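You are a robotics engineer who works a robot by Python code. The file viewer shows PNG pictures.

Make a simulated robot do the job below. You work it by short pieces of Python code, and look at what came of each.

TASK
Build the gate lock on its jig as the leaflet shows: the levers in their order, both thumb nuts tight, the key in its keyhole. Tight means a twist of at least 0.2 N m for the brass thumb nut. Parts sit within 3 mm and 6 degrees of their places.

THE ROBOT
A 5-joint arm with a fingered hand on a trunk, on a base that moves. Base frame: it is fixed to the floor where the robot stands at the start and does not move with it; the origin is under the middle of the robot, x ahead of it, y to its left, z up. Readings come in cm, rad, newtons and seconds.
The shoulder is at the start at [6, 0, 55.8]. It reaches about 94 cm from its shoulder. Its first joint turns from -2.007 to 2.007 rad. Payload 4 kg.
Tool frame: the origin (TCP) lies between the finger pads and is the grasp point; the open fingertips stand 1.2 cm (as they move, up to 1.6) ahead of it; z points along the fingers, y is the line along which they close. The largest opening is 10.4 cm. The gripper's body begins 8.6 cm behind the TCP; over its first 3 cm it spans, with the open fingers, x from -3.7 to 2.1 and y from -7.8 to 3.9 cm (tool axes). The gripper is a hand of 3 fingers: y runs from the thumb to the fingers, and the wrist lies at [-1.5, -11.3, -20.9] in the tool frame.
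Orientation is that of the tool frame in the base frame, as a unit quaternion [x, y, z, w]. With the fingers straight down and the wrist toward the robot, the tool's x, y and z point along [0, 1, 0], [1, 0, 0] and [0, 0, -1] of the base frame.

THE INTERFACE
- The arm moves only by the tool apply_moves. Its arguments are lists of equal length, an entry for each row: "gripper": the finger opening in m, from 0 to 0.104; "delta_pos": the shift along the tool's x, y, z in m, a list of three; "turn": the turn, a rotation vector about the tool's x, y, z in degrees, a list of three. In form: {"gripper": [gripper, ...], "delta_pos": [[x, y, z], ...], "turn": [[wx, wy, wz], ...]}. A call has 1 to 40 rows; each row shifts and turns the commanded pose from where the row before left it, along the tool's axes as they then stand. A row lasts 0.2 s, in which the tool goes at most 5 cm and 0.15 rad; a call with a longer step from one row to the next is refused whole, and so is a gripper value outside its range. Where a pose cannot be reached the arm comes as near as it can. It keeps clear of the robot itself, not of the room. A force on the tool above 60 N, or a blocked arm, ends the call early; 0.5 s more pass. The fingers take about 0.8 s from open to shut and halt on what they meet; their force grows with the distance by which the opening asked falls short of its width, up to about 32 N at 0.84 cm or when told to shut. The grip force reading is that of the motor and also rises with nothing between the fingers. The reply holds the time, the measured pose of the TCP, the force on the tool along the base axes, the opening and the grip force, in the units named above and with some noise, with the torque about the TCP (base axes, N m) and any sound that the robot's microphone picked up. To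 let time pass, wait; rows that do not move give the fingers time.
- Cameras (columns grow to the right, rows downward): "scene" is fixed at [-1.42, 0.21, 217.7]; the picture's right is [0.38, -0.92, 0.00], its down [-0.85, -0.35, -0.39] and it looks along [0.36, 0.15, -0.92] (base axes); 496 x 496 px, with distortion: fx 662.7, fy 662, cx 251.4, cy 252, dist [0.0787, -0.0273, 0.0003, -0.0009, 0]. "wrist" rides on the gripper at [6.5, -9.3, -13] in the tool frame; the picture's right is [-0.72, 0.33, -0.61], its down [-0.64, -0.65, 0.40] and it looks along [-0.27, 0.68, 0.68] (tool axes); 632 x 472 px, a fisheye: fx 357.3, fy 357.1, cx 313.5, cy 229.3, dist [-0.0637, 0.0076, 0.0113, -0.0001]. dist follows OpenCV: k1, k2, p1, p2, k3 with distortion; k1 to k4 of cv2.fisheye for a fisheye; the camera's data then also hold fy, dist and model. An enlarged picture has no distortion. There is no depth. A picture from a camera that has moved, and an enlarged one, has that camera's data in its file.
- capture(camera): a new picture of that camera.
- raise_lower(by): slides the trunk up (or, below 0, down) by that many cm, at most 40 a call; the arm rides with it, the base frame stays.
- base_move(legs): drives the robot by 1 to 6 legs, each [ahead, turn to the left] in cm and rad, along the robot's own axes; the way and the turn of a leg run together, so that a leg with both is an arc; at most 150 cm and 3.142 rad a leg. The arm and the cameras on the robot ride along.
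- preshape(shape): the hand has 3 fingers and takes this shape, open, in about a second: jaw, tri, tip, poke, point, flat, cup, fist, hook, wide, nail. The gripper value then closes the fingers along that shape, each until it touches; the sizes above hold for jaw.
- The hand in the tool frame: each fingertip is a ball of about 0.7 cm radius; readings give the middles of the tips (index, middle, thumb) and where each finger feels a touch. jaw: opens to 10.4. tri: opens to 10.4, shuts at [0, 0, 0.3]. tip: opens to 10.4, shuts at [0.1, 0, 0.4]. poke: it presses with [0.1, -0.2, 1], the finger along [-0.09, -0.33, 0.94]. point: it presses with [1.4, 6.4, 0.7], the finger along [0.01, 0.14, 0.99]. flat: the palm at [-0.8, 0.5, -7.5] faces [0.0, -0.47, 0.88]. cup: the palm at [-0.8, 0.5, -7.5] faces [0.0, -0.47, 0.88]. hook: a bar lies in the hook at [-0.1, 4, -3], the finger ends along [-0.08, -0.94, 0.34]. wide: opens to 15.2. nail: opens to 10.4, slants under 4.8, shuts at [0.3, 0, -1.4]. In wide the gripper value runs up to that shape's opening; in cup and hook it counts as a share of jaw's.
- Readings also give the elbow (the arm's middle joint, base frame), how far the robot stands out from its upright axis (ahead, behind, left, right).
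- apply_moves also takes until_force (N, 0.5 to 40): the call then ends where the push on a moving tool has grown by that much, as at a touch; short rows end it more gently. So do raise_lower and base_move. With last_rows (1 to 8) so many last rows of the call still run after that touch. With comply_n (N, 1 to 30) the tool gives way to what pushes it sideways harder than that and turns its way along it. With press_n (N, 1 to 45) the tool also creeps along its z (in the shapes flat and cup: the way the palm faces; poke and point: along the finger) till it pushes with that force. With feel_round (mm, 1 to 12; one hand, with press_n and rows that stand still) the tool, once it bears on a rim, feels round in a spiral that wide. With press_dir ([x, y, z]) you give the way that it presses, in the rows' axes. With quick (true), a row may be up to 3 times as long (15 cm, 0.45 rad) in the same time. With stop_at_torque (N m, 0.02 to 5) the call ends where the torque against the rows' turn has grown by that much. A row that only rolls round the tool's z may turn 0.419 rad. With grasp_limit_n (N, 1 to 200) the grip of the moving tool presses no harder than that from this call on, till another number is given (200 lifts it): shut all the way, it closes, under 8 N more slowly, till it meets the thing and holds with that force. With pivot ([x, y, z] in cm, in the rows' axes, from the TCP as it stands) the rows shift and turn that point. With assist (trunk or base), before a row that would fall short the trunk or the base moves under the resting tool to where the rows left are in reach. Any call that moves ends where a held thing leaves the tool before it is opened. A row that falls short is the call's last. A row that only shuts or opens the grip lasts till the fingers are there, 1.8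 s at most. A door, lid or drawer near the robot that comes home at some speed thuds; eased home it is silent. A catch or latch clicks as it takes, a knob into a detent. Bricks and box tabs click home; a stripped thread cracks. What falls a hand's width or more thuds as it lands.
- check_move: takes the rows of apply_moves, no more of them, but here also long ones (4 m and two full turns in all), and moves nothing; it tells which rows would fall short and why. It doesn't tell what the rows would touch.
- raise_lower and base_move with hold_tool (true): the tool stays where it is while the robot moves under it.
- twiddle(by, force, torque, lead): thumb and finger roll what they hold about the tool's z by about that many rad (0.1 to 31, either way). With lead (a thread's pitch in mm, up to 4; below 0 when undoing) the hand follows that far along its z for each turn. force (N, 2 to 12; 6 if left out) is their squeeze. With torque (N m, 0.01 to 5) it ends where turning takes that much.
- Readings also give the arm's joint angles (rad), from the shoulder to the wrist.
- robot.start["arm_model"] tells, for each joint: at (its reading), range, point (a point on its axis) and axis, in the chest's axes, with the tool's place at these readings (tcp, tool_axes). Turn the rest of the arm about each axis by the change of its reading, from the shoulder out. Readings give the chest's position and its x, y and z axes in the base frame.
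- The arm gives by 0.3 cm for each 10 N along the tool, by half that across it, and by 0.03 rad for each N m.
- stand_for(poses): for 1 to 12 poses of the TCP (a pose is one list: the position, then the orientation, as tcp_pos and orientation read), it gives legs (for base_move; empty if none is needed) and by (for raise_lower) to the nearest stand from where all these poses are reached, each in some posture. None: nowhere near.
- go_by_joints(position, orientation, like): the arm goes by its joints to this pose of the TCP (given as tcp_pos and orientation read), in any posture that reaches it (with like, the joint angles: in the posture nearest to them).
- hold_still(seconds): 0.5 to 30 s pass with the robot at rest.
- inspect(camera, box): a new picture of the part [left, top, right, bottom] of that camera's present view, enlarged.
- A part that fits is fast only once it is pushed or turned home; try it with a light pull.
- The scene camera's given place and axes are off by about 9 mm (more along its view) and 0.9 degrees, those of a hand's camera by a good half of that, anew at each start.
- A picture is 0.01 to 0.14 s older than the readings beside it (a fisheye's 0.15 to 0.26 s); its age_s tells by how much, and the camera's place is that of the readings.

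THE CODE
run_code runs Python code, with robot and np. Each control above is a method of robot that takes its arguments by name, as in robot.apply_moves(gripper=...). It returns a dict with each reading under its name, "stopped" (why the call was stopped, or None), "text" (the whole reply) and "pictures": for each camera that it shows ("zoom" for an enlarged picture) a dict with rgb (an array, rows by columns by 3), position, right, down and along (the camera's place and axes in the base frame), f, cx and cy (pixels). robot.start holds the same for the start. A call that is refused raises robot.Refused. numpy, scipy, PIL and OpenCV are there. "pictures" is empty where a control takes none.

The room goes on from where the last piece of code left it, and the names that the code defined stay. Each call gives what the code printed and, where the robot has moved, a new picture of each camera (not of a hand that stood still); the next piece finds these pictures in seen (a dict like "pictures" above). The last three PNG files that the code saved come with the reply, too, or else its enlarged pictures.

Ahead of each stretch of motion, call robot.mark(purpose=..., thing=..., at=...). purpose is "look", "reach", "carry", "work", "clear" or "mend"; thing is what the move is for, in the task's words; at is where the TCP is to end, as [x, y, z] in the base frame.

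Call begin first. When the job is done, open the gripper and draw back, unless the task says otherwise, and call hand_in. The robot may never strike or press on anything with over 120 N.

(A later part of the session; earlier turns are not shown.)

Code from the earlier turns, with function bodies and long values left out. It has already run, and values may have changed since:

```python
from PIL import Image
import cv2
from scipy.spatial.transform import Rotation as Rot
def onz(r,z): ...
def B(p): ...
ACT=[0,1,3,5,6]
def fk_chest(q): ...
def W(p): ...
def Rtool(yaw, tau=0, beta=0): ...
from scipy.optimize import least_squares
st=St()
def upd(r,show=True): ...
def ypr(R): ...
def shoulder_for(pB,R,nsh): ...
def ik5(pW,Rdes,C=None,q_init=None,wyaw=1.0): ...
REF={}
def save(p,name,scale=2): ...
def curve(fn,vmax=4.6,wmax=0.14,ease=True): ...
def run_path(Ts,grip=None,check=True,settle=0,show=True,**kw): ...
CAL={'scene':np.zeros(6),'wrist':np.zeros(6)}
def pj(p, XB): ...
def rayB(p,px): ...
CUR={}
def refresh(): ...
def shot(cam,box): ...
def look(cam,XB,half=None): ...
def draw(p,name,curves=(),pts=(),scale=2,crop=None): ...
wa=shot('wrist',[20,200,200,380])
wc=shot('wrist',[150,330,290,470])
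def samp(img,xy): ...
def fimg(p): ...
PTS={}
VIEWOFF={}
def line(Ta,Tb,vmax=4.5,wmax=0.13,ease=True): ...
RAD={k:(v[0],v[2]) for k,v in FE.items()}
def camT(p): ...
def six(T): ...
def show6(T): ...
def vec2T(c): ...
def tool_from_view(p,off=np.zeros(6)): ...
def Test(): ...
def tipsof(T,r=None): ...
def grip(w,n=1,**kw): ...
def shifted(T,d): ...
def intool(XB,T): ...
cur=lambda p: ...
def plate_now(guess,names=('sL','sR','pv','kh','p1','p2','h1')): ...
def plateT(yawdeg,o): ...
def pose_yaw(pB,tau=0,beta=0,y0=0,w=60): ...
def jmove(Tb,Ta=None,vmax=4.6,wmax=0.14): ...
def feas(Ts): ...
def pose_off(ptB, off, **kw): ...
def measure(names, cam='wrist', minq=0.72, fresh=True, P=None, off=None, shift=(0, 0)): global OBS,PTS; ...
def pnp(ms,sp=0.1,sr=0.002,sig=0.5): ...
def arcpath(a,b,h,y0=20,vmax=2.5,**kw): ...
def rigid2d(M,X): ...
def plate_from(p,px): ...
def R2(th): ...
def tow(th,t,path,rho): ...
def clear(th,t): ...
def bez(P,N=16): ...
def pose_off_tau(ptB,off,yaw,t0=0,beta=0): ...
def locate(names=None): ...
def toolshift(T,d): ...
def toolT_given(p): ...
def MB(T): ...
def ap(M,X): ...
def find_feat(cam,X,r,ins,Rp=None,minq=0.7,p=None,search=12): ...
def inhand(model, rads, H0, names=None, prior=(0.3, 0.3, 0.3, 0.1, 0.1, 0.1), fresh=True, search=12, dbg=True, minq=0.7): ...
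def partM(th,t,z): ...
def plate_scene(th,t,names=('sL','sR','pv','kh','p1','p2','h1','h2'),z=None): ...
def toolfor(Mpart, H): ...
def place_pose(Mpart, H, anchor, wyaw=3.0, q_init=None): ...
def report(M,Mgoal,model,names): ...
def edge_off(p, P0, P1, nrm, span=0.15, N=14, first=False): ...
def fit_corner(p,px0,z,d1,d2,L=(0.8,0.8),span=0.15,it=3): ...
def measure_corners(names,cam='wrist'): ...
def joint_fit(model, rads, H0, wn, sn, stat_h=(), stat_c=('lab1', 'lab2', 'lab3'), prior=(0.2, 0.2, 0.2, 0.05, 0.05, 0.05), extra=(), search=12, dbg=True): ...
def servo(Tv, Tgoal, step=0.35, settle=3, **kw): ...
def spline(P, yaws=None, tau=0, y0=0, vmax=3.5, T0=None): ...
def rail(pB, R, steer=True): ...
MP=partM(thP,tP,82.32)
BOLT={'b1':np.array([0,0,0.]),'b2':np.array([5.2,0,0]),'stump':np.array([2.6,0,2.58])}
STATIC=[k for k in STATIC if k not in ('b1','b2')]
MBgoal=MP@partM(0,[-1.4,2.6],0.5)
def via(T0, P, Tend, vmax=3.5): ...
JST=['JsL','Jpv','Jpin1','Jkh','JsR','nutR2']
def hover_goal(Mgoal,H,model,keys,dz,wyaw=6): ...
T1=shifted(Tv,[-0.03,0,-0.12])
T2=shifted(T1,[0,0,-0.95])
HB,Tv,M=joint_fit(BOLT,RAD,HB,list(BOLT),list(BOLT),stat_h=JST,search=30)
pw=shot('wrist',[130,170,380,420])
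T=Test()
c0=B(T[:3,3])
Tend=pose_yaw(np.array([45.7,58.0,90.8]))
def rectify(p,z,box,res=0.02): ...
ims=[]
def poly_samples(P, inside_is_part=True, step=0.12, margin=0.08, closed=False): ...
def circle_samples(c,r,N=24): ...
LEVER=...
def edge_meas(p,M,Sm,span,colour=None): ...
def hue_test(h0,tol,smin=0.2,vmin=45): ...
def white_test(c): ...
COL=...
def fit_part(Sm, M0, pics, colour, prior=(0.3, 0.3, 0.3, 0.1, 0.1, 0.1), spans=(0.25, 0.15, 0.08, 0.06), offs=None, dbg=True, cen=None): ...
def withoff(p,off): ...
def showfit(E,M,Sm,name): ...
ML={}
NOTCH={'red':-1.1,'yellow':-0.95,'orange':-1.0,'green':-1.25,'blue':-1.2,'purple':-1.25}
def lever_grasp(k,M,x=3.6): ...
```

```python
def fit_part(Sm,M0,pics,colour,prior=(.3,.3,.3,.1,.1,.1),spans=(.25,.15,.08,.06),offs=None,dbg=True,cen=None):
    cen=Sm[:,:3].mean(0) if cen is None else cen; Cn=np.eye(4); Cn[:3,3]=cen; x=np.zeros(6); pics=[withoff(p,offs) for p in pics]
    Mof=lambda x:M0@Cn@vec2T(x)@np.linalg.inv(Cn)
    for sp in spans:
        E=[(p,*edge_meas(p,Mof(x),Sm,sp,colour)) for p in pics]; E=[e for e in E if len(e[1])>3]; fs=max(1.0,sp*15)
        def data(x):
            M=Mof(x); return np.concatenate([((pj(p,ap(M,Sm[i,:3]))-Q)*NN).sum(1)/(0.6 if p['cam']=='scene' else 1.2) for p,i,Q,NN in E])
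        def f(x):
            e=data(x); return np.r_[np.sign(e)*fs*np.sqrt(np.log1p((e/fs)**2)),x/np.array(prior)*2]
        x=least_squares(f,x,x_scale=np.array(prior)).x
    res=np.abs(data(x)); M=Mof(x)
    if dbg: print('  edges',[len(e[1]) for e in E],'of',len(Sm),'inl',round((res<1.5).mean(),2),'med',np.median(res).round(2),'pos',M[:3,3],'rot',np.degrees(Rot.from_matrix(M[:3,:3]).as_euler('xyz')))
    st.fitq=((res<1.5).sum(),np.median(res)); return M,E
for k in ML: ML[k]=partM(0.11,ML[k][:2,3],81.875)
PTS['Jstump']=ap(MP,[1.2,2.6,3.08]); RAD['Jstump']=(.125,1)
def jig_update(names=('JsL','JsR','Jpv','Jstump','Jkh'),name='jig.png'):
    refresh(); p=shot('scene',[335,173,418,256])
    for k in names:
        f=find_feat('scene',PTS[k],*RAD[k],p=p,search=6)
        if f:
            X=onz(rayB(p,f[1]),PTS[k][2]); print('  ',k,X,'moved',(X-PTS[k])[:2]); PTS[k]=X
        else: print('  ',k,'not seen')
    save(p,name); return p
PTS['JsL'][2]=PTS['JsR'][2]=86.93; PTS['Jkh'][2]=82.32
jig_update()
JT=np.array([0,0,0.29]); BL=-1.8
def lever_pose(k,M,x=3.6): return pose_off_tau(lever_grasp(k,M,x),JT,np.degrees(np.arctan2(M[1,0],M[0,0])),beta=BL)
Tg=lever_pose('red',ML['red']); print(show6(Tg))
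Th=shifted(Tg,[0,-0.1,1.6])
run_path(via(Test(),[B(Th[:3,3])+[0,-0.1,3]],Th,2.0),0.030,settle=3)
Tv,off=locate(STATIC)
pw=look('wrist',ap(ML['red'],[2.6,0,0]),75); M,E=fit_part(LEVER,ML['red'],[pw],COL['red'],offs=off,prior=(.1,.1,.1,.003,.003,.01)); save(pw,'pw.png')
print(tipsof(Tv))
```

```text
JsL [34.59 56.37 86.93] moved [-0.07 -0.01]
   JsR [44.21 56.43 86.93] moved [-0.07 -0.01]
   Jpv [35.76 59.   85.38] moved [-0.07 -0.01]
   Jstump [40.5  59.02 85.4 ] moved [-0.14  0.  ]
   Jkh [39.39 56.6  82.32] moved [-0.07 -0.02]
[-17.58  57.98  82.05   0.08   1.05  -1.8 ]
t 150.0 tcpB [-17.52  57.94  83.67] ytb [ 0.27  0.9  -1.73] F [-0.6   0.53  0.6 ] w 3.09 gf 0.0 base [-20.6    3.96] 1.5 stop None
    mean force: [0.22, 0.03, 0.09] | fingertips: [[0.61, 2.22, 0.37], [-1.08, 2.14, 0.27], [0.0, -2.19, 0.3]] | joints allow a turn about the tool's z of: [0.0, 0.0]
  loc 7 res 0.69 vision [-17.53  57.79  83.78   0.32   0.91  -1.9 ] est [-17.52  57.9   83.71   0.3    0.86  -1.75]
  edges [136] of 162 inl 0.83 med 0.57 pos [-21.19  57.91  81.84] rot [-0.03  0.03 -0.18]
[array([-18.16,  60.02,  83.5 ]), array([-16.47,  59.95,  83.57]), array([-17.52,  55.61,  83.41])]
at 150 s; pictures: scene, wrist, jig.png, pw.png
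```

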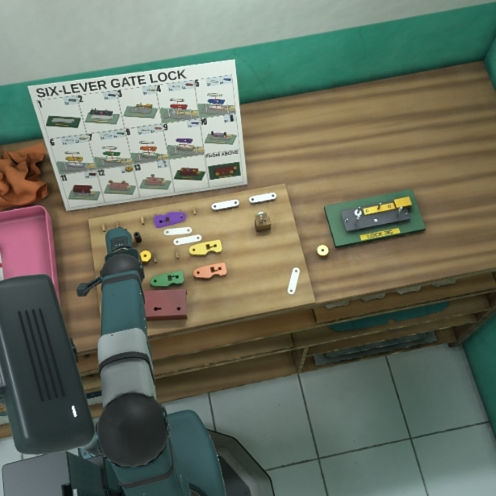

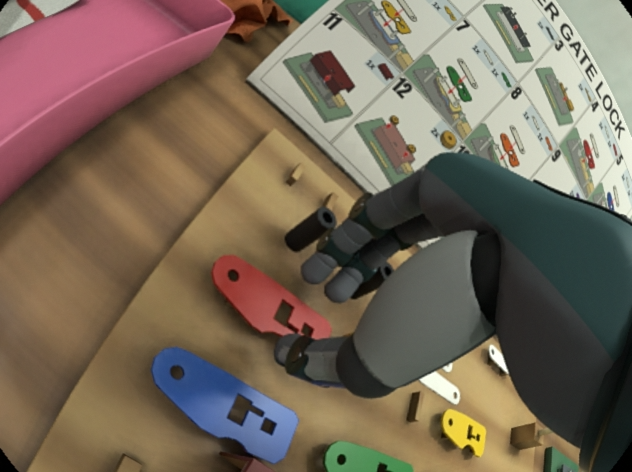

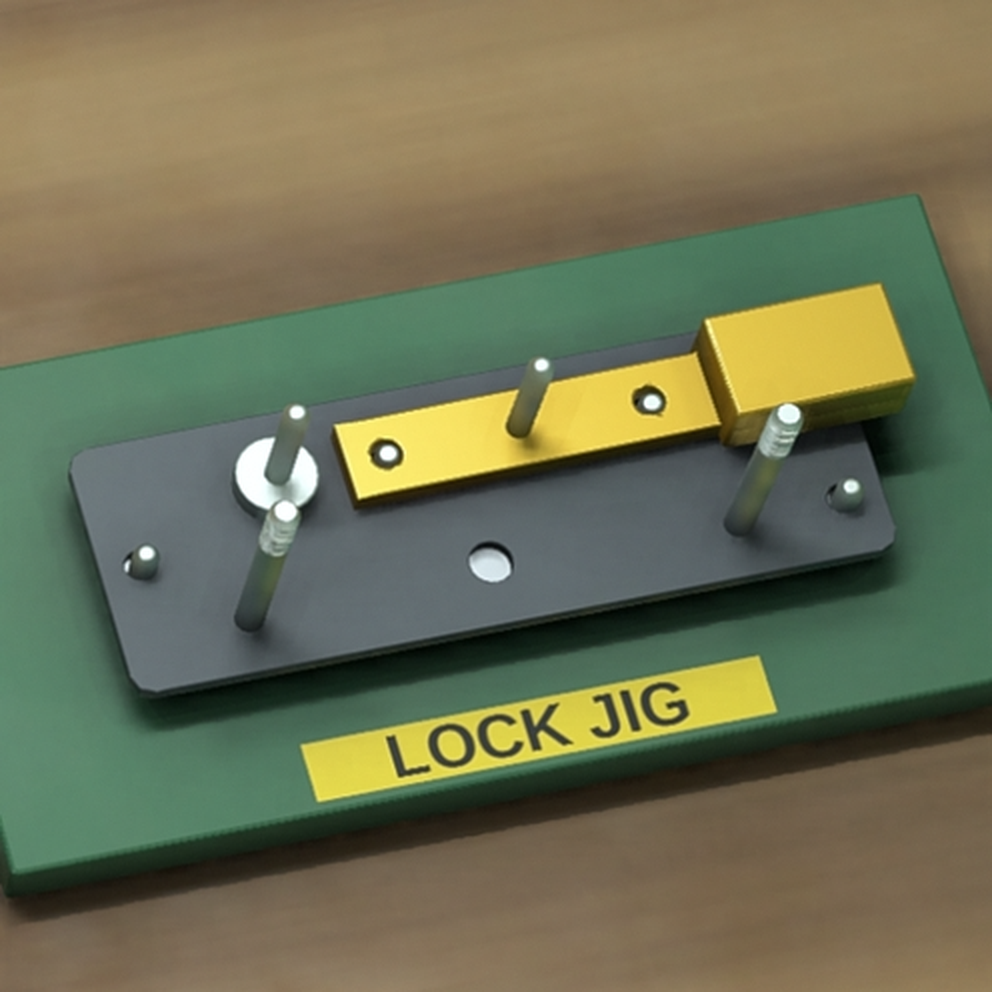

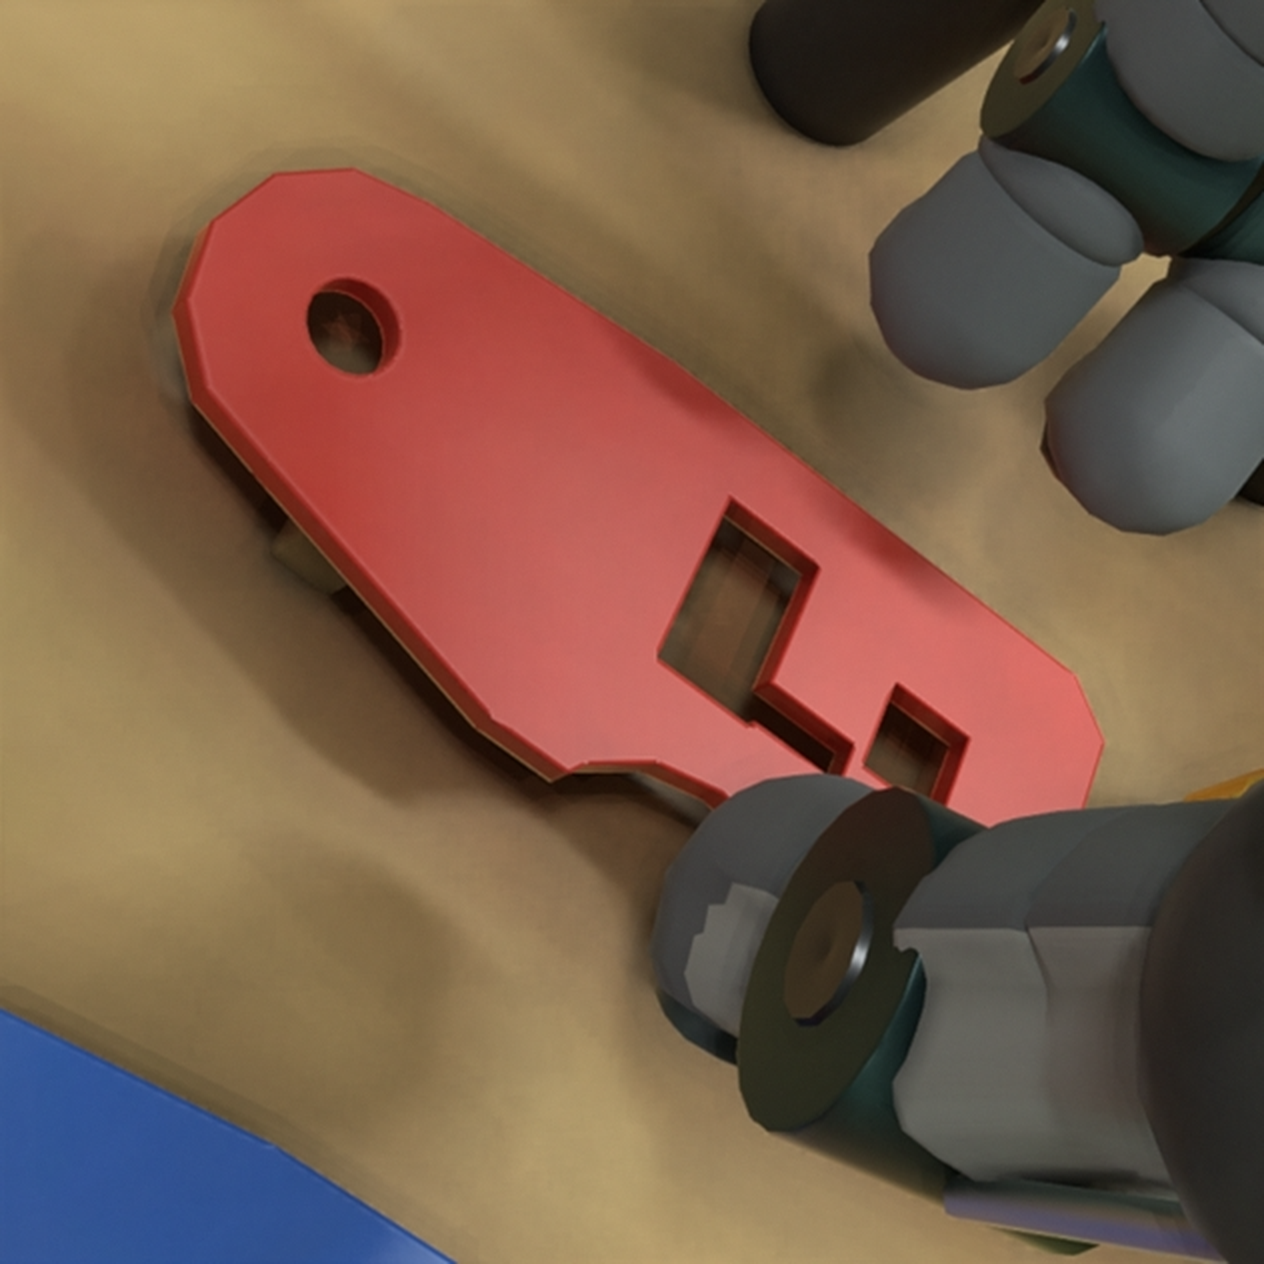

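```python
import inspect as _i
print(show6(Tv)); print(show6(Tg))
```

```text
[-17.53  57.79  83.78   0.32   0.91  -1.9 ]
[-17.58  57.98  82.05   0.08   1.05  -1.8 ]
at 150 s; pictures: none, as the robot has not moved
```

```python
refresh()
save(CUR['wrist'],'w.png',2); save(CUR['scene'],'s.png',2)
print(NOTCH, JT, BL, STATIC, JST, COL)
print({k:np.round(v,2).tolist() for k,v in PTS.items()})
print(RAD)
```

```text
{'red': -1.1, 'yellow': -0.95, 'orange': -1.0, 'green': -1.25, 'blue': -1.2, 'purple': -1.25} [0.   0.   0.29] -1.8 ['red', 'blue', 'green', 'yellow', 'orange', 'purple', 'Aa', 'Ab', 'Ba', 'Bb', 'Ca', 'Cb', 'Da', 'Db', 'Eb', 'nutL', 'slv1', 'slv2', 'cv1', 'cv2', 'Ea'] ['JsL', 'Jpv', 'Jpin1', 'Jkh', 'JsR', 'nutR2'] {'red': <function hue_test.<locals>.f at 0x7f21d9f64ae0>, 'blue': <function hue_test.<locals>.f at 0x7f21d9f64e00>, 'yellow': <function hue_test.<locals>.f at 0x7f21d9f64860>, 'green': <function hue_test.<locals>.f at 0x7f21d9f64900>, 'orange': <function hue_test.<locals>.f at 0x7f21d9f649a0>, 'purple': <function hue_test.<locals>.f at 0x7f21d9f647c0>, 'shim': <function white_test at 0x7f21d9f64b80>}
{'red': [-21.19, 57.88, 81.88], 'blue': [-21.18, 52.27, 81.88], 'green': [-11.67, 52.29, 81.87], 'yellow': [-2.17, 57.91, 81.87], 'orange': [-2.16, 52.31, 81.88], 'purple': [-3.49, 66.65, 81.71], 'Aa': [-7.32, 63.79, 80.99], 'Ab': [-2.54, 63.28, 80.99], 'Ba': [-5.53, 60.99, 80.99], 'Bb': [-0.72, 60.98, 80.99], 'Ca': [4.42, 67.64, 81.78], 'Cb': [9.22, 67.65, 81.78], 'Da': [13.23, 67.65, 81.78], 'Db': [18.03, 67.66, 81.78], 'Eb': [17.0, 44.37, 80.99], 'h1': [12.01, 45.24, 81.14], 'h2': [13.75, 58.61, 81.14], 'kh': [13.47, 51.71, 81.14], 'nutR': [17.16, 53.73, 82.37], 'nutL': [-12.89, 58.43, 82.37], 'slv1': [-18.9, 63.08, 84.08], 'slv2': [-13.89, 63.09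, 84.07], 'cv1': [-17.06, 45.72, 84.08], 'cv2': [-7.56, 44.26, 84.08], 'b1': [-3.94, 45.6, 81.35], 'b2': [1.27, 45.61, 81.35], 'sL': [13.55, 46.9, 85.75], 'sR': [13.8, 56.51, 85.75], 'pv': [10.98, 48.19, 84.21], 'bc': [-24.34, 70.66, 80.84], 'lTL': [-28.44, 89.13, 106.46], 'lTR': [13.55, 87.54, 106.48], 'p1': [11.03, 50.38, 81.59], 'p2': [11.17, 55.59, 81.57], 'Ea': [19.12, 48.72, 80.99], 'lab1': [35.14, 54.1, 81.22], 'lab2': [35.14, 52.89, 81.22], 'lab3': [44.17, 52.93, 81.22], 'ped1': [32.36, 59.78, 82.03], 'ped2': [32.35, 55.83, 82.03], 't5h1': [33.28, 58.3, 83.5], 't5sL': [34.97, 56.86, 88.22], 't5pv': [36.14, 59.47, 86.65], 'nutR2': [26.01, 52.21, 81.34], 'stump': [-1.33, 45.61, 83.92], 'JsL': [34.59, 56.37, 86.93], 'JsR': [44.21, 56.43, 86.93], 'Jkh': [39.39, 56.6, 82.32], 'Jpv': [35.76, 59.0, 85.38], 'Jp1': [38.04, 59.02, 82.74], 'Jp2': [43.24, 59.03, 82.77], 'Jpin1': [32.9, 57.84, 82.87], 'Jpin2': [46.3, 56.53, 82.85], 'Jstump': [40.5, 59.02, 85.4]}
{'red': (0.3, 0), 'blue': (0.3, 0), 'green': (0.3, 0), 'yellow': (0.3, 0), 'orange': (0.3, 0), 'purple': (0.3, 0), 'Aa': (0.3, 0), 'Ab': (0.3, 0), 'Ba': (0.3, 0), 'Bb': (0.3, 0), 'Ca': (0.3, 0), 'Cb': (0.3, 0), 'Da': (0.3, 0), 'Db': (0.3, 0), 'Eb': (0.3, 0), 'h1': (0.32, 0), 'h2': (0.32, 0), 'kh': (0.44, 0), 'nutR': (0.32, 0), 'nutL': (0.32, 0), 'slv1': (0.33, 0), 'slv2': (0.33, 0), 'cv1': (0.38, 0), 'cv2': (0.38, 0), 'b1': (0.33, 0), 'b2': (0.33, 0), 'sL': (0.2, 1), 'sR': (0.2, 1), 'pv': (0.14, 1), 'p1': (0.15, 1), 'p2': (0.15, 1), 'Ea': (0.3, 0), 'nutR2': (0.32, 0), 'stump': (0.135, 1), 'JsL': (0.2, 1), 'JsR': (0.2, 1), 'Jkh': (0.44, 0), 'Jpv': (0.14, 1), 'Jp1': (0.15, 1), 'Jp2': (0.15, 1), 'Jpin1': (0.13, 1), 'Jpin2': (0.13, 1), 'Jstump': (0.125, 1)}
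at 150 s; pictures: w.png, s.png
```

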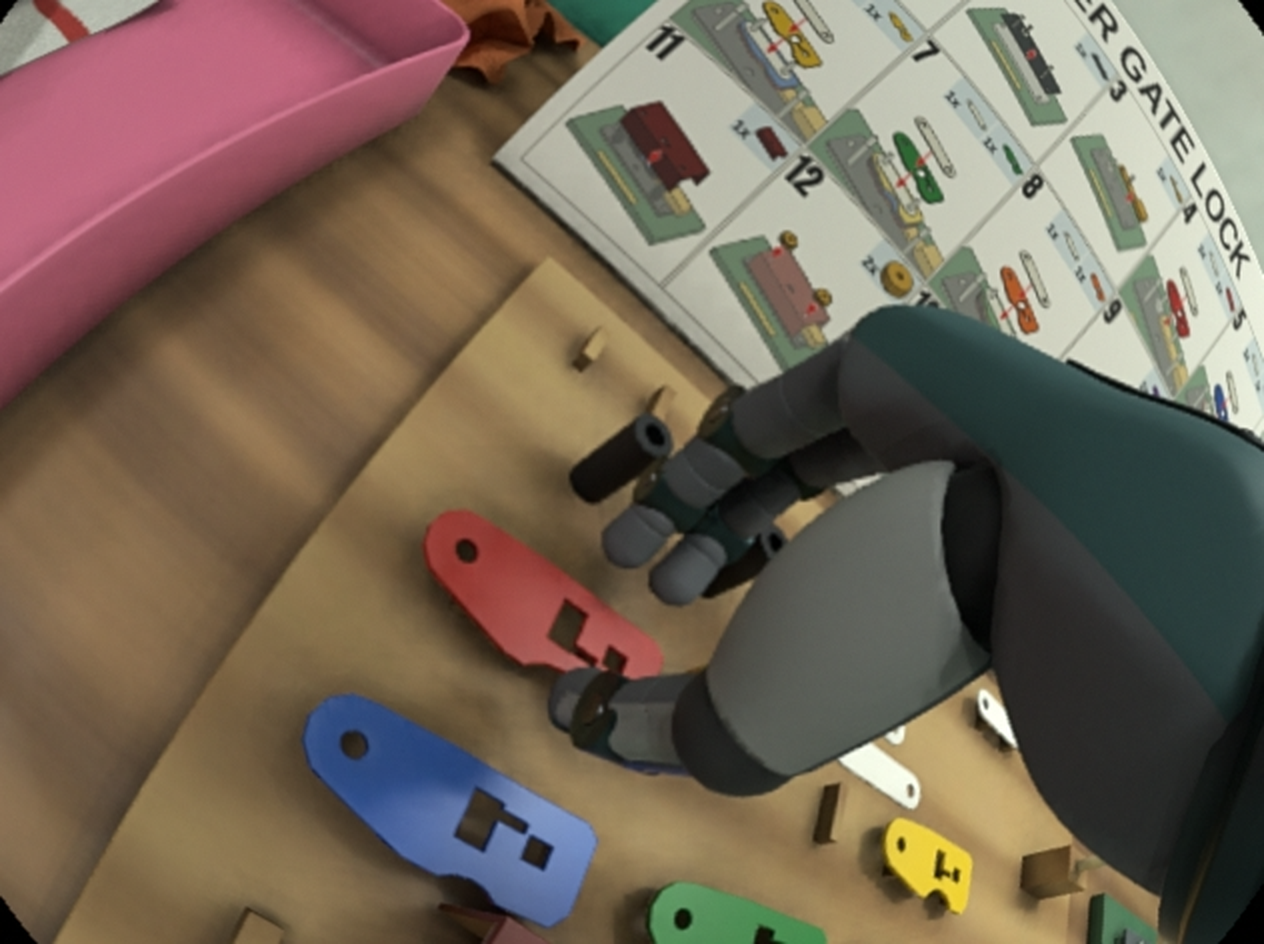

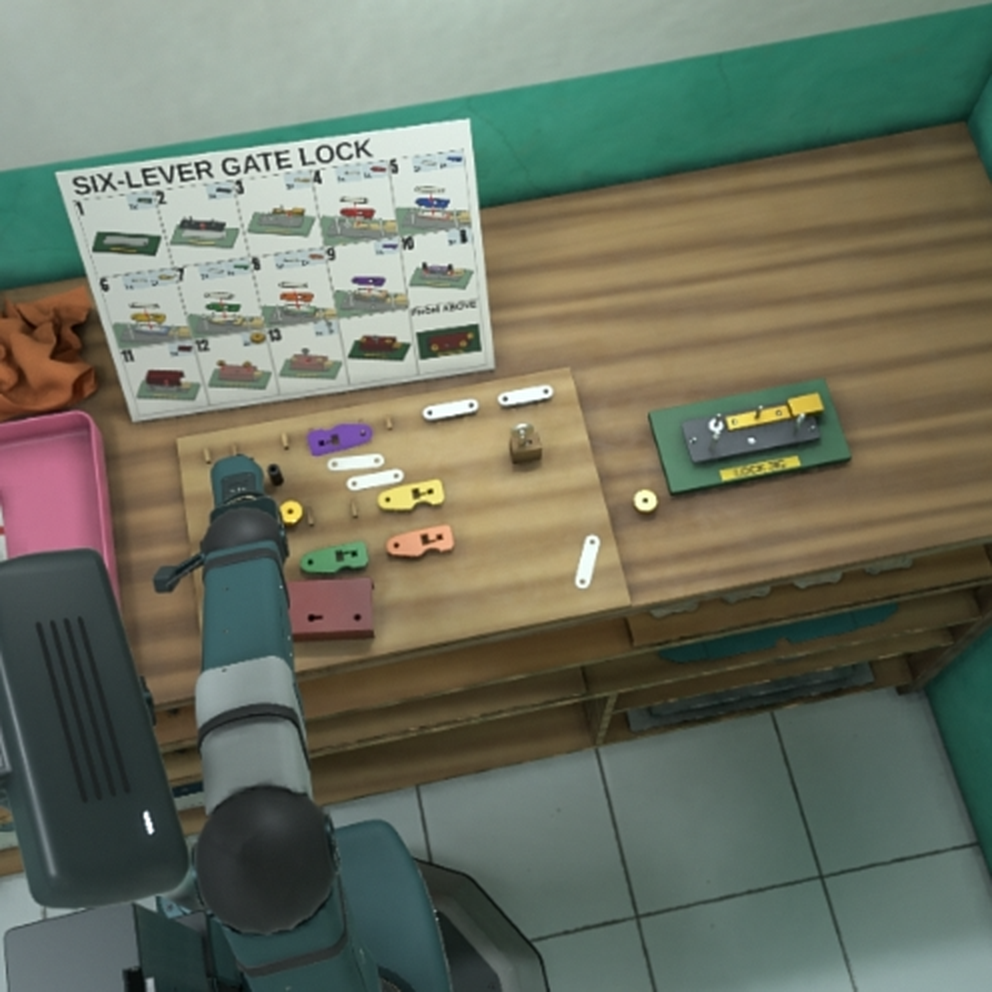

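```python
robot.mark(purpose='reach',thing='red lever',at=Tg[:3,3].tolist())
r=servo(Tv,shifted(Tg,[0,0.02,0]),step=0.45,settle=2,until_force=4)
print(tipsof(r) if 'tipsof' in globals() else '')
refresh(); save(look('wrist',ap(ML['red'],[3.6,0,0]),90),'a.png')
```

```text
t 151.6 tcpB [-17.54  58.24  82.19] ytb [-0.25  1.22 -1.82] F [0.26 0.91 1.4 ] w 3.19 gf 0.0 base [-20.6    3.96] 1.5 stop stopped in row 6: the force on the tool changed by as much as was asked; the commanded pose now lies on the row's line, as far along as the tool got
    mean force: [-0.12, 0.59, 3.95] | fingertips: [[0.61, 2.22, 0.37], [-1.08, 2.14, 0.27], [0.03, -2.31, 0.35]] | touch: [-, -, [0.4, -2.62, 1.25]] | joints allow a turn about the tool's z of: [0.0, 0.0] | stopped in row 6: the force on the tool changed by as much as was asked; the commanded pose now lies on the row's line, as far along as the tool got
Traceback (most recent call last):
  File "code77", line 4, in <module>
    print(tipsof(r) if 'tipsof' in globals() else '')
          ~~~~~~^^^
  File "code28", line 4, in tipsof
    def tipsof(T,r=None): return [B(T[:3,:3]@np.array(t)+T[:3,3]) for t in (r or st.r)['fingertips']]
                                    ~^^^^^^^
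KeyError: (slice(None, 3, None), slice(None, 3, None))
at 152 s; pictures: scene, wrist
```

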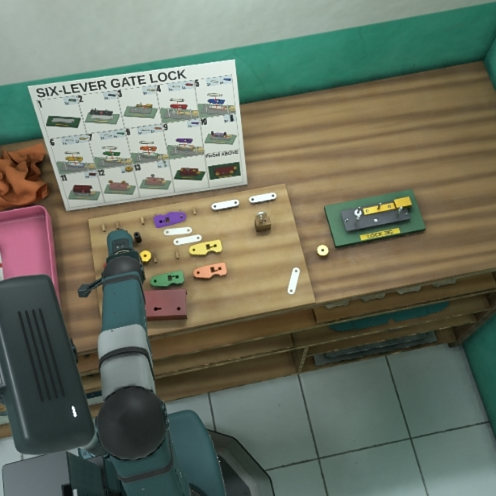

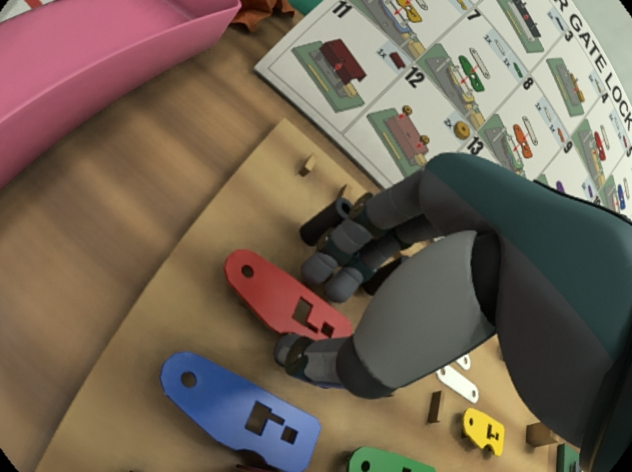

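```python
r=upd(robot.apply_moves(gripper=[0.012],delta_pos=[[0,0,0]],turn=[[0,0,0]],grasp_limit_n=7)); st.grip=0.012
r=upd(robot.hold_still(seconds=0.5))
refresh(); save(look('wrist',ap(ML['red'],[3.0,0,0]),90),'a.png')
```

```text
t 152.9 tcpB [-17.52  58.22  82.18] ytb [-0.25  1.27 -1.92] F [ 0.53 -1.7   0.3 ] w 2.08 gf 7.3 base [-20.6    3.96] 1.5 stop None
    mean force: [-0.21, -0.09, 1.79] | fingertips: [[0.59, 1.71, 0.39], [-1.08, 1.73, 0.4], [-0.02, -1.83, 0.27]] | touch: [[0.62, 1.16, 0.39], [-1.14, 1.19, 0.4], [0.16, -1.28, 0.35]] | joints allow a turn about the tool's z of: [0.0, 0.0]
t 153.4 tcpB [-17.53  58.24  82.2 ] ytb [-0.41  1.38 -1.86] F [ 0.58 -0.4   0.3 ] w 2.04 gf 6.4 base [-20.6    3.96] 1.51 stop None
    mean force: [0.06, 0.24, 1.28] | fingertips: [[0.59, 1.71, 0.39], [-1.08, 1.73, 0.4], [-0.02, -1.83, 0.27]] | touch: [[0.58, 1.18, 0.35], [-1.03, 1.18, 0.35], [0.13, -1.3, 0.44]]
at 153 s; pictures: scene, wrist, a.png
```

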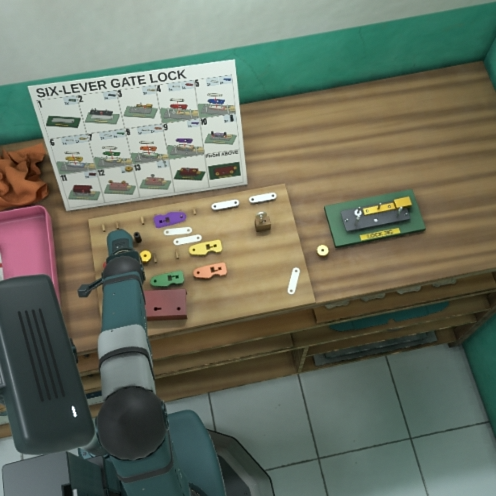

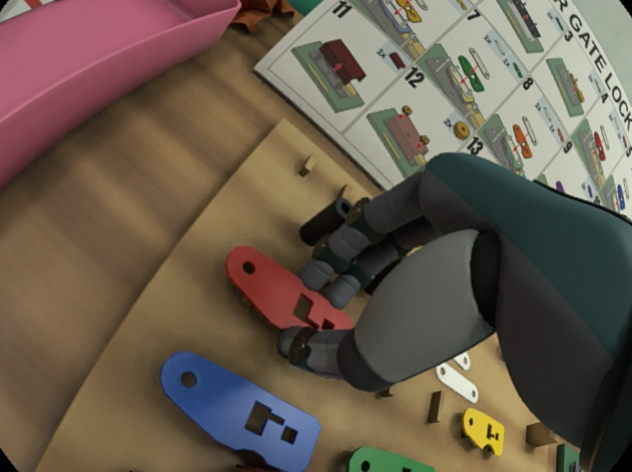

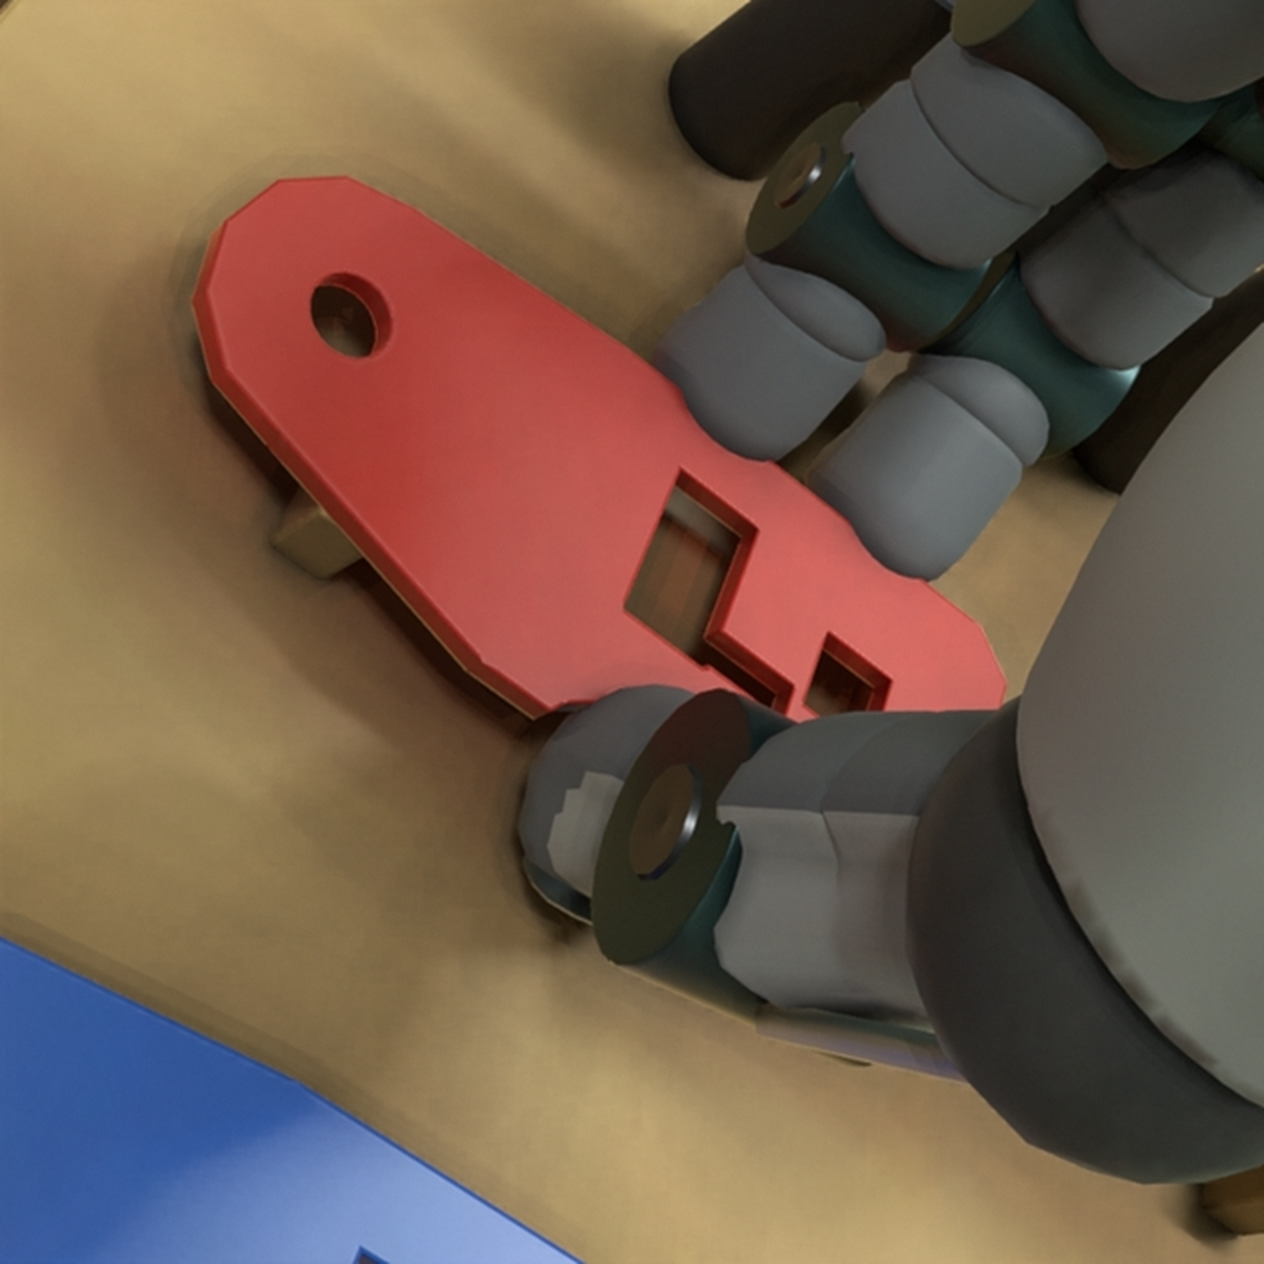

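```python
if 'red' in STATIC: STATIC.remove('red')
Tv,off=locate()
pw=look('wrist',ap(ML['red'],[2.8,0,0]),75)
M0=ML['red'].copy(); M0[1,3]+=0.15
M,E=fit_part(LEVER,M0,[pw],COL['red'],prior=(.3,.3,.03,.01,.01,.1),offs=off)
showfit(E,M,LEVER,'a.png')
H=np.linalg.inv(MB(Tv))@M; Hred=H.copy()
def showH(H): print('  H',H[:3,3],np.degrees(Rot.from_matrix(np.diag([-1,1,-1])@H[:3,:3]).as_euler('xyz')))
showH(H); print(LEVER.shape); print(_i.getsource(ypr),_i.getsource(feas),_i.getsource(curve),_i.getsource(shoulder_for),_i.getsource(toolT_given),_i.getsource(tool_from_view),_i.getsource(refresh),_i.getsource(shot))
```

```text
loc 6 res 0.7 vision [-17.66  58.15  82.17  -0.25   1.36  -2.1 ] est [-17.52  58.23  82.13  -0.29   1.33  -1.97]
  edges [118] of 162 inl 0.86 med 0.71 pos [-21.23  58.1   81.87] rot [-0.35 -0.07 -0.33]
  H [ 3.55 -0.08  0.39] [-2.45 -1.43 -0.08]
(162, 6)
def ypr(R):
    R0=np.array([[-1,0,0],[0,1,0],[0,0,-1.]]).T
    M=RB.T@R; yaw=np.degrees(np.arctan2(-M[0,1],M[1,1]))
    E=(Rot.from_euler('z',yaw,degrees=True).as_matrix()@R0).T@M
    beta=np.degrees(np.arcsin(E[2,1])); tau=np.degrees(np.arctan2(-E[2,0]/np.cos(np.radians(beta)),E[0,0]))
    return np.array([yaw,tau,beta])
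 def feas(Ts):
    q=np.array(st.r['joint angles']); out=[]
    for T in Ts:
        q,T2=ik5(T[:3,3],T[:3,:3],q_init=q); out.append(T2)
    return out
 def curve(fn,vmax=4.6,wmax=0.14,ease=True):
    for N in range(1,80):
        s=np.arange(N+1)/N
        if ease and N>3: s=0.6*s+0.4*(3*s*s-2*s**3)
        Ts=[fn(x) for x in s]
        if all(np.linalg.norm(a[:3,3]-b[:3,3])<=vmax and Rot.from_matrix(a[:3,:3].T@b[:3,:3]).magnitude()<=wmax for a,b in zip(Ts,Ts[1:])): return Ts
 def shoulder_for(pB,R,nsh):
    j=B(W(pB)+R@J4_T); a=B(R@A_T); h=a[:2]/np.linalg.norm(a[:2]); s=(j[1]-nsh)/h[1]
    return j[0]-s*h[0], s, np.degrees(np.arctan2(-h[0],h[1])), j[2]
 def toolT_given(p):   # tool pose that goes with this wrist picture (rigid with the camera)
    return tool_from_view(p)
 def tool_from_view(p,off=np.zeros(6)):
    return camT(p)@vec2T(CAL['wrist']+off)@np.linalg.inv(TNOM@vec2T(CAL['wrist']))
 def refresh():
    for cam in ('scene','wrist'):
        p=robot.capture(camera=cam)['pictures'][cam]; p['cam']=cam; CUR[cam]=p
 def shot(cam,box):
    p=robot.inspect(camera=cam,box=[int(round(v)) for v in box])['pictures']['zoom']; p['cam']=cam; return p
at 153 s; pictures: a.png
```

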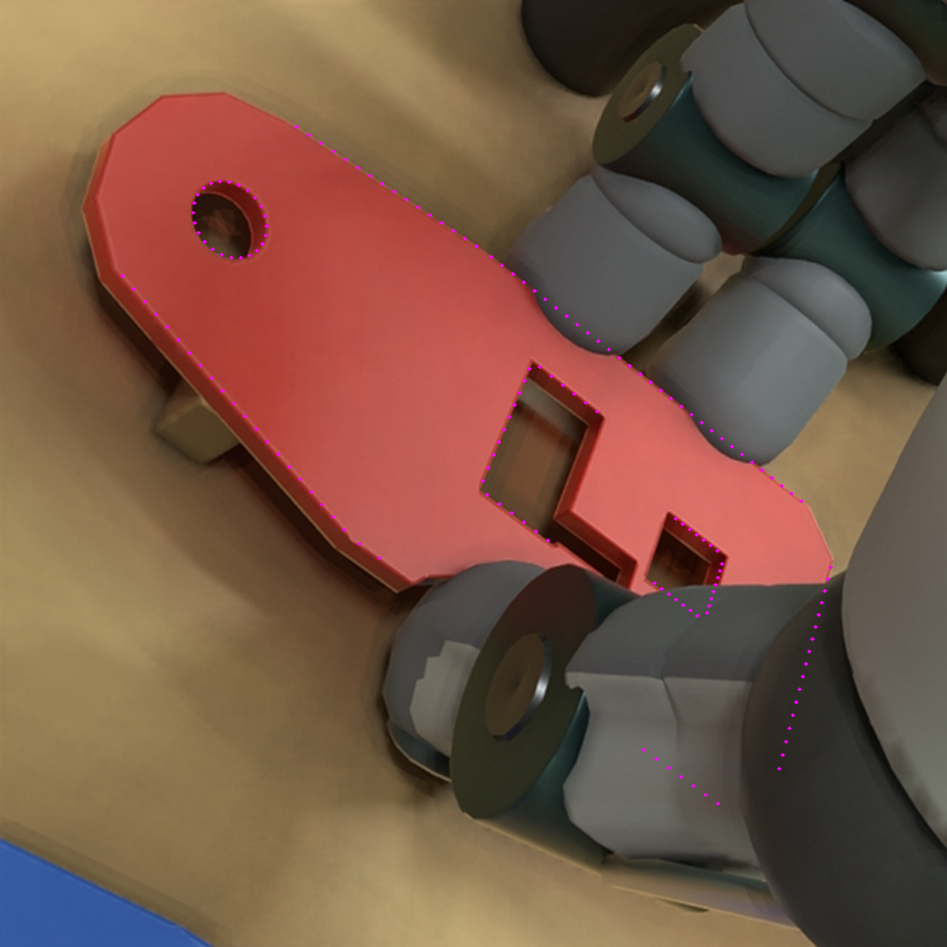

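```python
def jig_goal(ztop):
    a=PTS['Jpv']; b=PTS['Jstump']; yaw=np.degrees(np.arctan2(b[1]-a[1],b[0]-a[0])); d=np.array([np.cos(np.radians(yaw)),np.sin(np.radians(yaw))])
    o=(a[:2]+b[:2])/2-2.4*d; M=np.eye(4); M[:3,:3]=Rot.from_euler('z',yaw,degrees=True).as_matrix(); M[:3,3]=[*o,ztop]; return M
LM={'a':np.array([0,0,0.]),'b':np.array([4.8,0,0.])}
jig_update()
Mg=jig_goal(85.40+0.22); Td=toolfor(Mg,H); print(show6(Td))
T0=Test(); p=B(T0[:3,3]); y=ypr(Td[:3,:3])
Tend=pose_yaw(np.array([p[0],B(Td[:3,3])[1],90.8]),tau=y[1],beta=y[2])
print(show6(Tend))
robot.mark(purpose='carry',thing='red lever',at=Td[:3,3].tolist())
Ts=via(T0,[p+[0,0,1.0],p+[0,0.1,3.5]],Tend,vmax=1.6)
r=run_path(Ts)
```

```text
JsL [34.59 56.37 86.93] moved [0. 0.]
   JsR [44.21 56.43 86.93] moved [-0. -0.]
   Jpv [35.76 59.   85.38] moved [-0. -0.]
   Jstump [40.51 59.02 85.4 ] moved [0. 0.]
   Jkh [39.39 56.6  82.32] moved [0. 0.]
[39.3  59.09 85.92  0.41  1.43 -2.45]
[-17.52  59.09  90.8   -0.49   1.43  -2.45]
t 155.2 tcpB [-17.5   59.09  90.74] ytb [-0.26  1.33 -2.27] F [ 0.13 -0.7  -0.9 ] w 2.02 gf 6.7 base [-20.6    3.96] 1.5 stop None
    fingertips: [[0.59, 1.71, 0.39], [-1.08, 1.73, 0.4], [-0.02, -1.83, 0.27]] | touch: [[0.66, 1.25, 0.41], [-1.17, 1.17, 0.39], [0.06, -1.27, 0.23]] | joints allow a turn about the tool's z of: [0.0, 0.0]
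at 155 s; pictures: scene, wrist, jig.png
```

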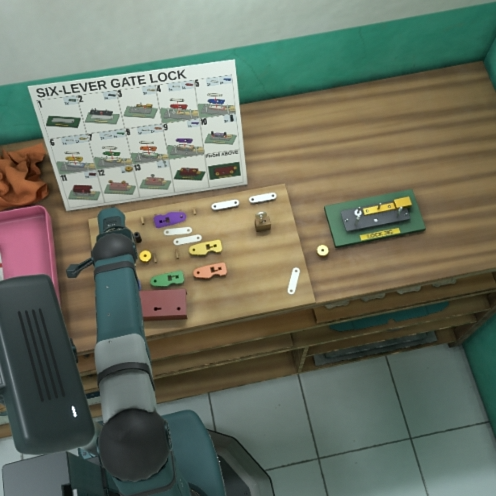

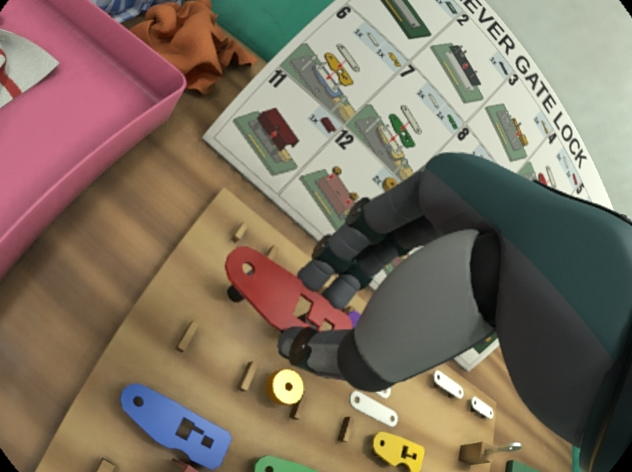

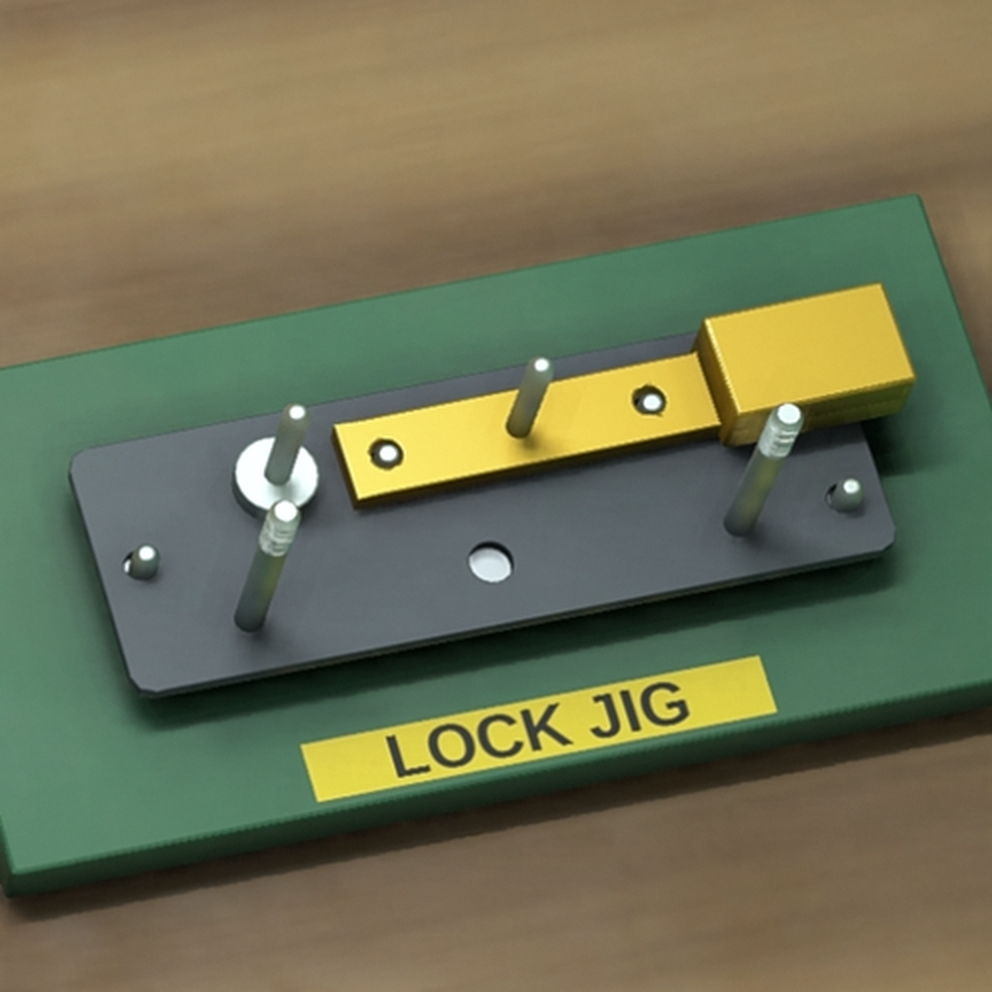

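```python
def refit_H(H,Sm,col,cen=(2.8,0,0),half=75,prior=(.1,.1,.1,.03,.03,.03),show=None):
    refresh(); Mt=MB(toolT_given(CUR['wrist'])); pw=look('wrist',ap(Mt@H,cen),half)
    M,E=fit_part(Sm,Mt@H,[pw],col,prior=prior,spans=(.15,.08,.06))
    if show: showfit(E,M,Sm,show)
    H2=np.linalg.inv(Mt)@M; showH(H2); return H2
H1=refit_H(H,LEVER,COL['red'])
r=rail(B(Td[:3,3]),Td[:3,:3])
Th=hover_goal(Mg,H,LM,['a','b'],0.55); print(show6(Th))
T0=Test()
r=run_path(via(T0,[],Th,vmax=1.8),settle=2)
```

```text
edges [117] of 162 inl 0.86 med 0.73 pos [-20.97  59.03  90.37] rot [-0.4  -0.52  0.1 ]
  H [ 3.53 -0.07  0.46] [-2.74 -1.76  0.23]
  rail 57.67 -0.03
t 158.8 tcpB [43.3  59.47 90.73] ytb [-2.26  1.33 -2.41] F [-0.2  -0.11 -0.5 ] w 2.01 gf 7.1 base [38.26  4.5 ] -0.46 stop None
    fingertips: [[0.62, 1.59, 0.38], [-1.01, 1.75, 0.45], [0.08, -1.81, 0.38]] | touch: [[0.58, 1.07, 0.38], [-0.94, 1.04, 0.47], [0.13, -1.25, 0.2]]
[39.23 59.05 87.18 -4.98 40.46 -6.33]
Traceback (most recent call last):
  File "code68", line 11, in via
    Ts=curve(fn,vmax); Ts[0]=T0; Ts[-1]=Tend; return Ts
  File "code18", line 5, in curve
    Ts=[fn(x) for x in s]
        ~~^^^
  File "code68", line 10, in fn
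    k=np.clip(s/0.8,0,1); y=y0+(y1-y0)*k; return pose_yaw(f(s),tau=y[1],beta=y[2],y0=y[0])
                                                 ~~~~~~~~^^^^^^^^^^^^^^^^^^^^^^^^^^^^^^^^^
  File "code34", line 2, in pose_yaw
    yaw=brentq(lambda y:planeerr(pB,Rtool(y,tau,beta)),y0-w,y0+w); return TB(pB,Rtool(yaw,tau,beta))
ValueError: f(a) and f(b) must have different signs
at 159 s; pictures: scene, wrist, 888_zoom.png
```

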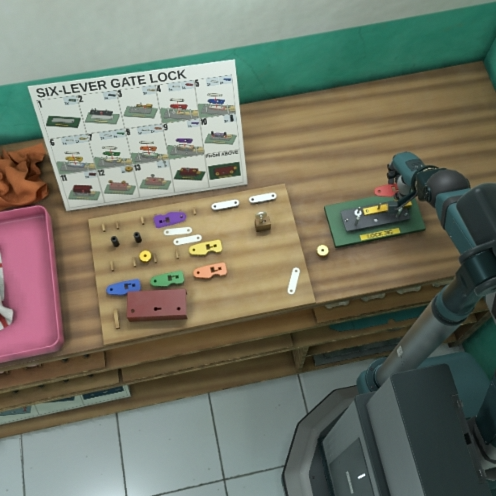

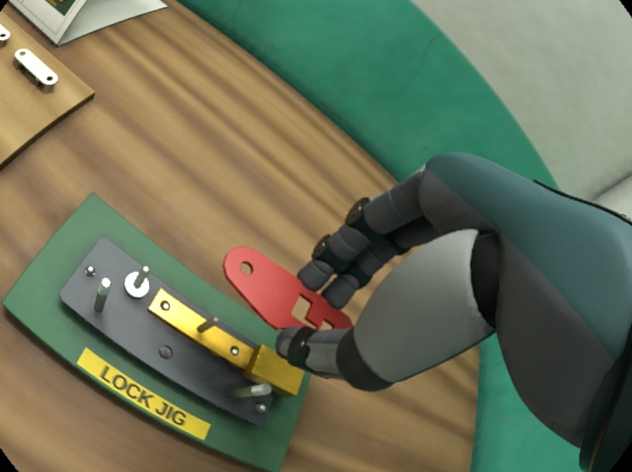

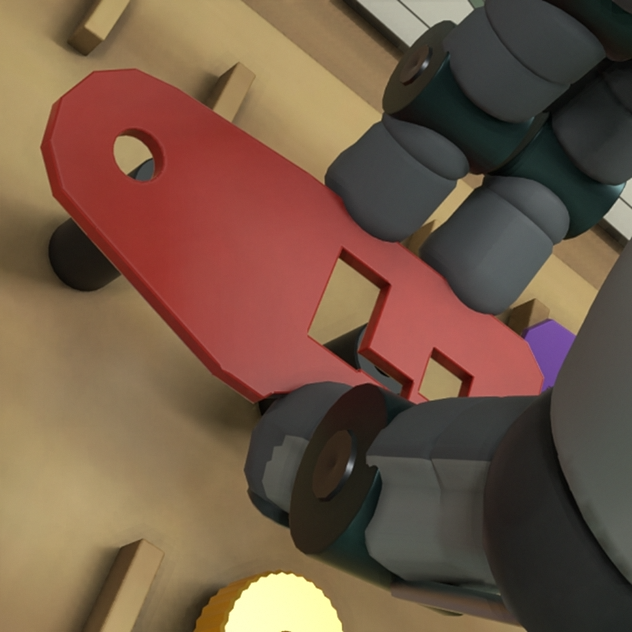

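```python
print(st.r['joint angles']); print(st.r['text'])
print(show6(place_pose(Mg,H,np.array([2.4,0,0]),6)), show6(place_pose(Mg,H,np.array([2.4,0,0]),6,q_init=np.array(st.r['joint angles']))))
```

```text
[-1.569, 0.159, 0.0, 1.848, 0.0, 0.449, 0.035]
time: 158.8
tcp_pos: [73.53, -2.08, 90.73]
orientation: [0.483, 0.875, 0.024, 0.0]
contact_force: [-0.2, 0.1, -0.5]
torque: [-0.02, -0.01, 0.0]
grip_width: 2.01
grasp_force: 7.1
shape: jaw
fingertips: [[0.62, 1.59, 0.38], [-1.01, 1.75, 0.45], [0.08, -1.81, 0.38]]
touch: [[0.58, 1.07, 0.38], [-0.94, 1.04, 0.47], [0.13, -1.25, 0.2]]
joint angles: [-1.569, 0.159, 0.0, 1.848, 0.0, 0.449, 0.035]
elbow: [36.19, -28.66, 122.76]
trunk travel left (down, up): [-41.1, 57.9]
robot x, y, heading: [25.24, -28.88, -0.981]
stands out: [28.6, 28.6, 60.5, 32.6]
chest position: [25.35, -29.01, 89.79]
chest axes: [[0.5589, -0.8292, -0.0002], [0.8292, 0.5589, -0.0002], [0.0003, -0.0001, 1.0]]
[  39.16   59.63   85.59 -143.33 -160.07   60.89] [  39.16   59.63   85.59 -143.33 -160.07   60.89]
at 159 s; pictures: none, as the robot has not moved
```

```python
Td=toolfor(Mg,H); print(show6(Td))
for wy in (1,3,6):
    q,T=ik5(Td[:3,3],Td[:3,:3],wyaw=wy); print(q,show6(T))
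print(ap(H,np.array([2.4,0,0])), ap(Mg,np.array([2.4,0,0])), np.linalg.det(H[:3,:3]), H)
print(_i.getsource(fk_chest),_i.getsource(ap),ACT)
```

```text
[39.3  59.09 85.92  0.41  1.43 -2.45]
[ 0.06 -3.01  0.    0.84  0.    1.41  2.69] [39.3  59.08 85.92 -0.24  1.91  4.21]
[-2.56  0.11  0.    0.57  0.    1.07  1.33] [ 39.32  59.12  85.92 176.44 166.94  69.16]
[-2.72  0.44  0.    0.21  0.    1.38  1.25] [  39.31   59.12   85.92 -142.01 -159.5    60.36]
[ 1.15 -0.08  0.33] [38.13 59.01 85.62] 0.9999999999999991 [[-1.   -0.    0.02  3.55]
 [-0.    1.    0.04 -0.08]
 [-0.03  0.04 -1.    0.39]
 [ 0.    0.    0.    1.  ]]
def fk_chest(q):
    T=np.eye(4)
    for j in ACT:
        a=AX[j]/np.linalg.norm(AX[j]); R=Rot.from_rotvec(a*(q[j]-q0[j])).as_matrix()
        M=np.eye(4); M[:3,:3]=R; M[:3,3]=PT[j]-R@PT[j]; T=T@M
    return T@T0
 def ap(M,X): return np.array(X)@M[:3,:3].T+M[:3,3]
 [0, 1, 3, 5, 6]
at 159 s; pictures: none, as the robot has not moved
```

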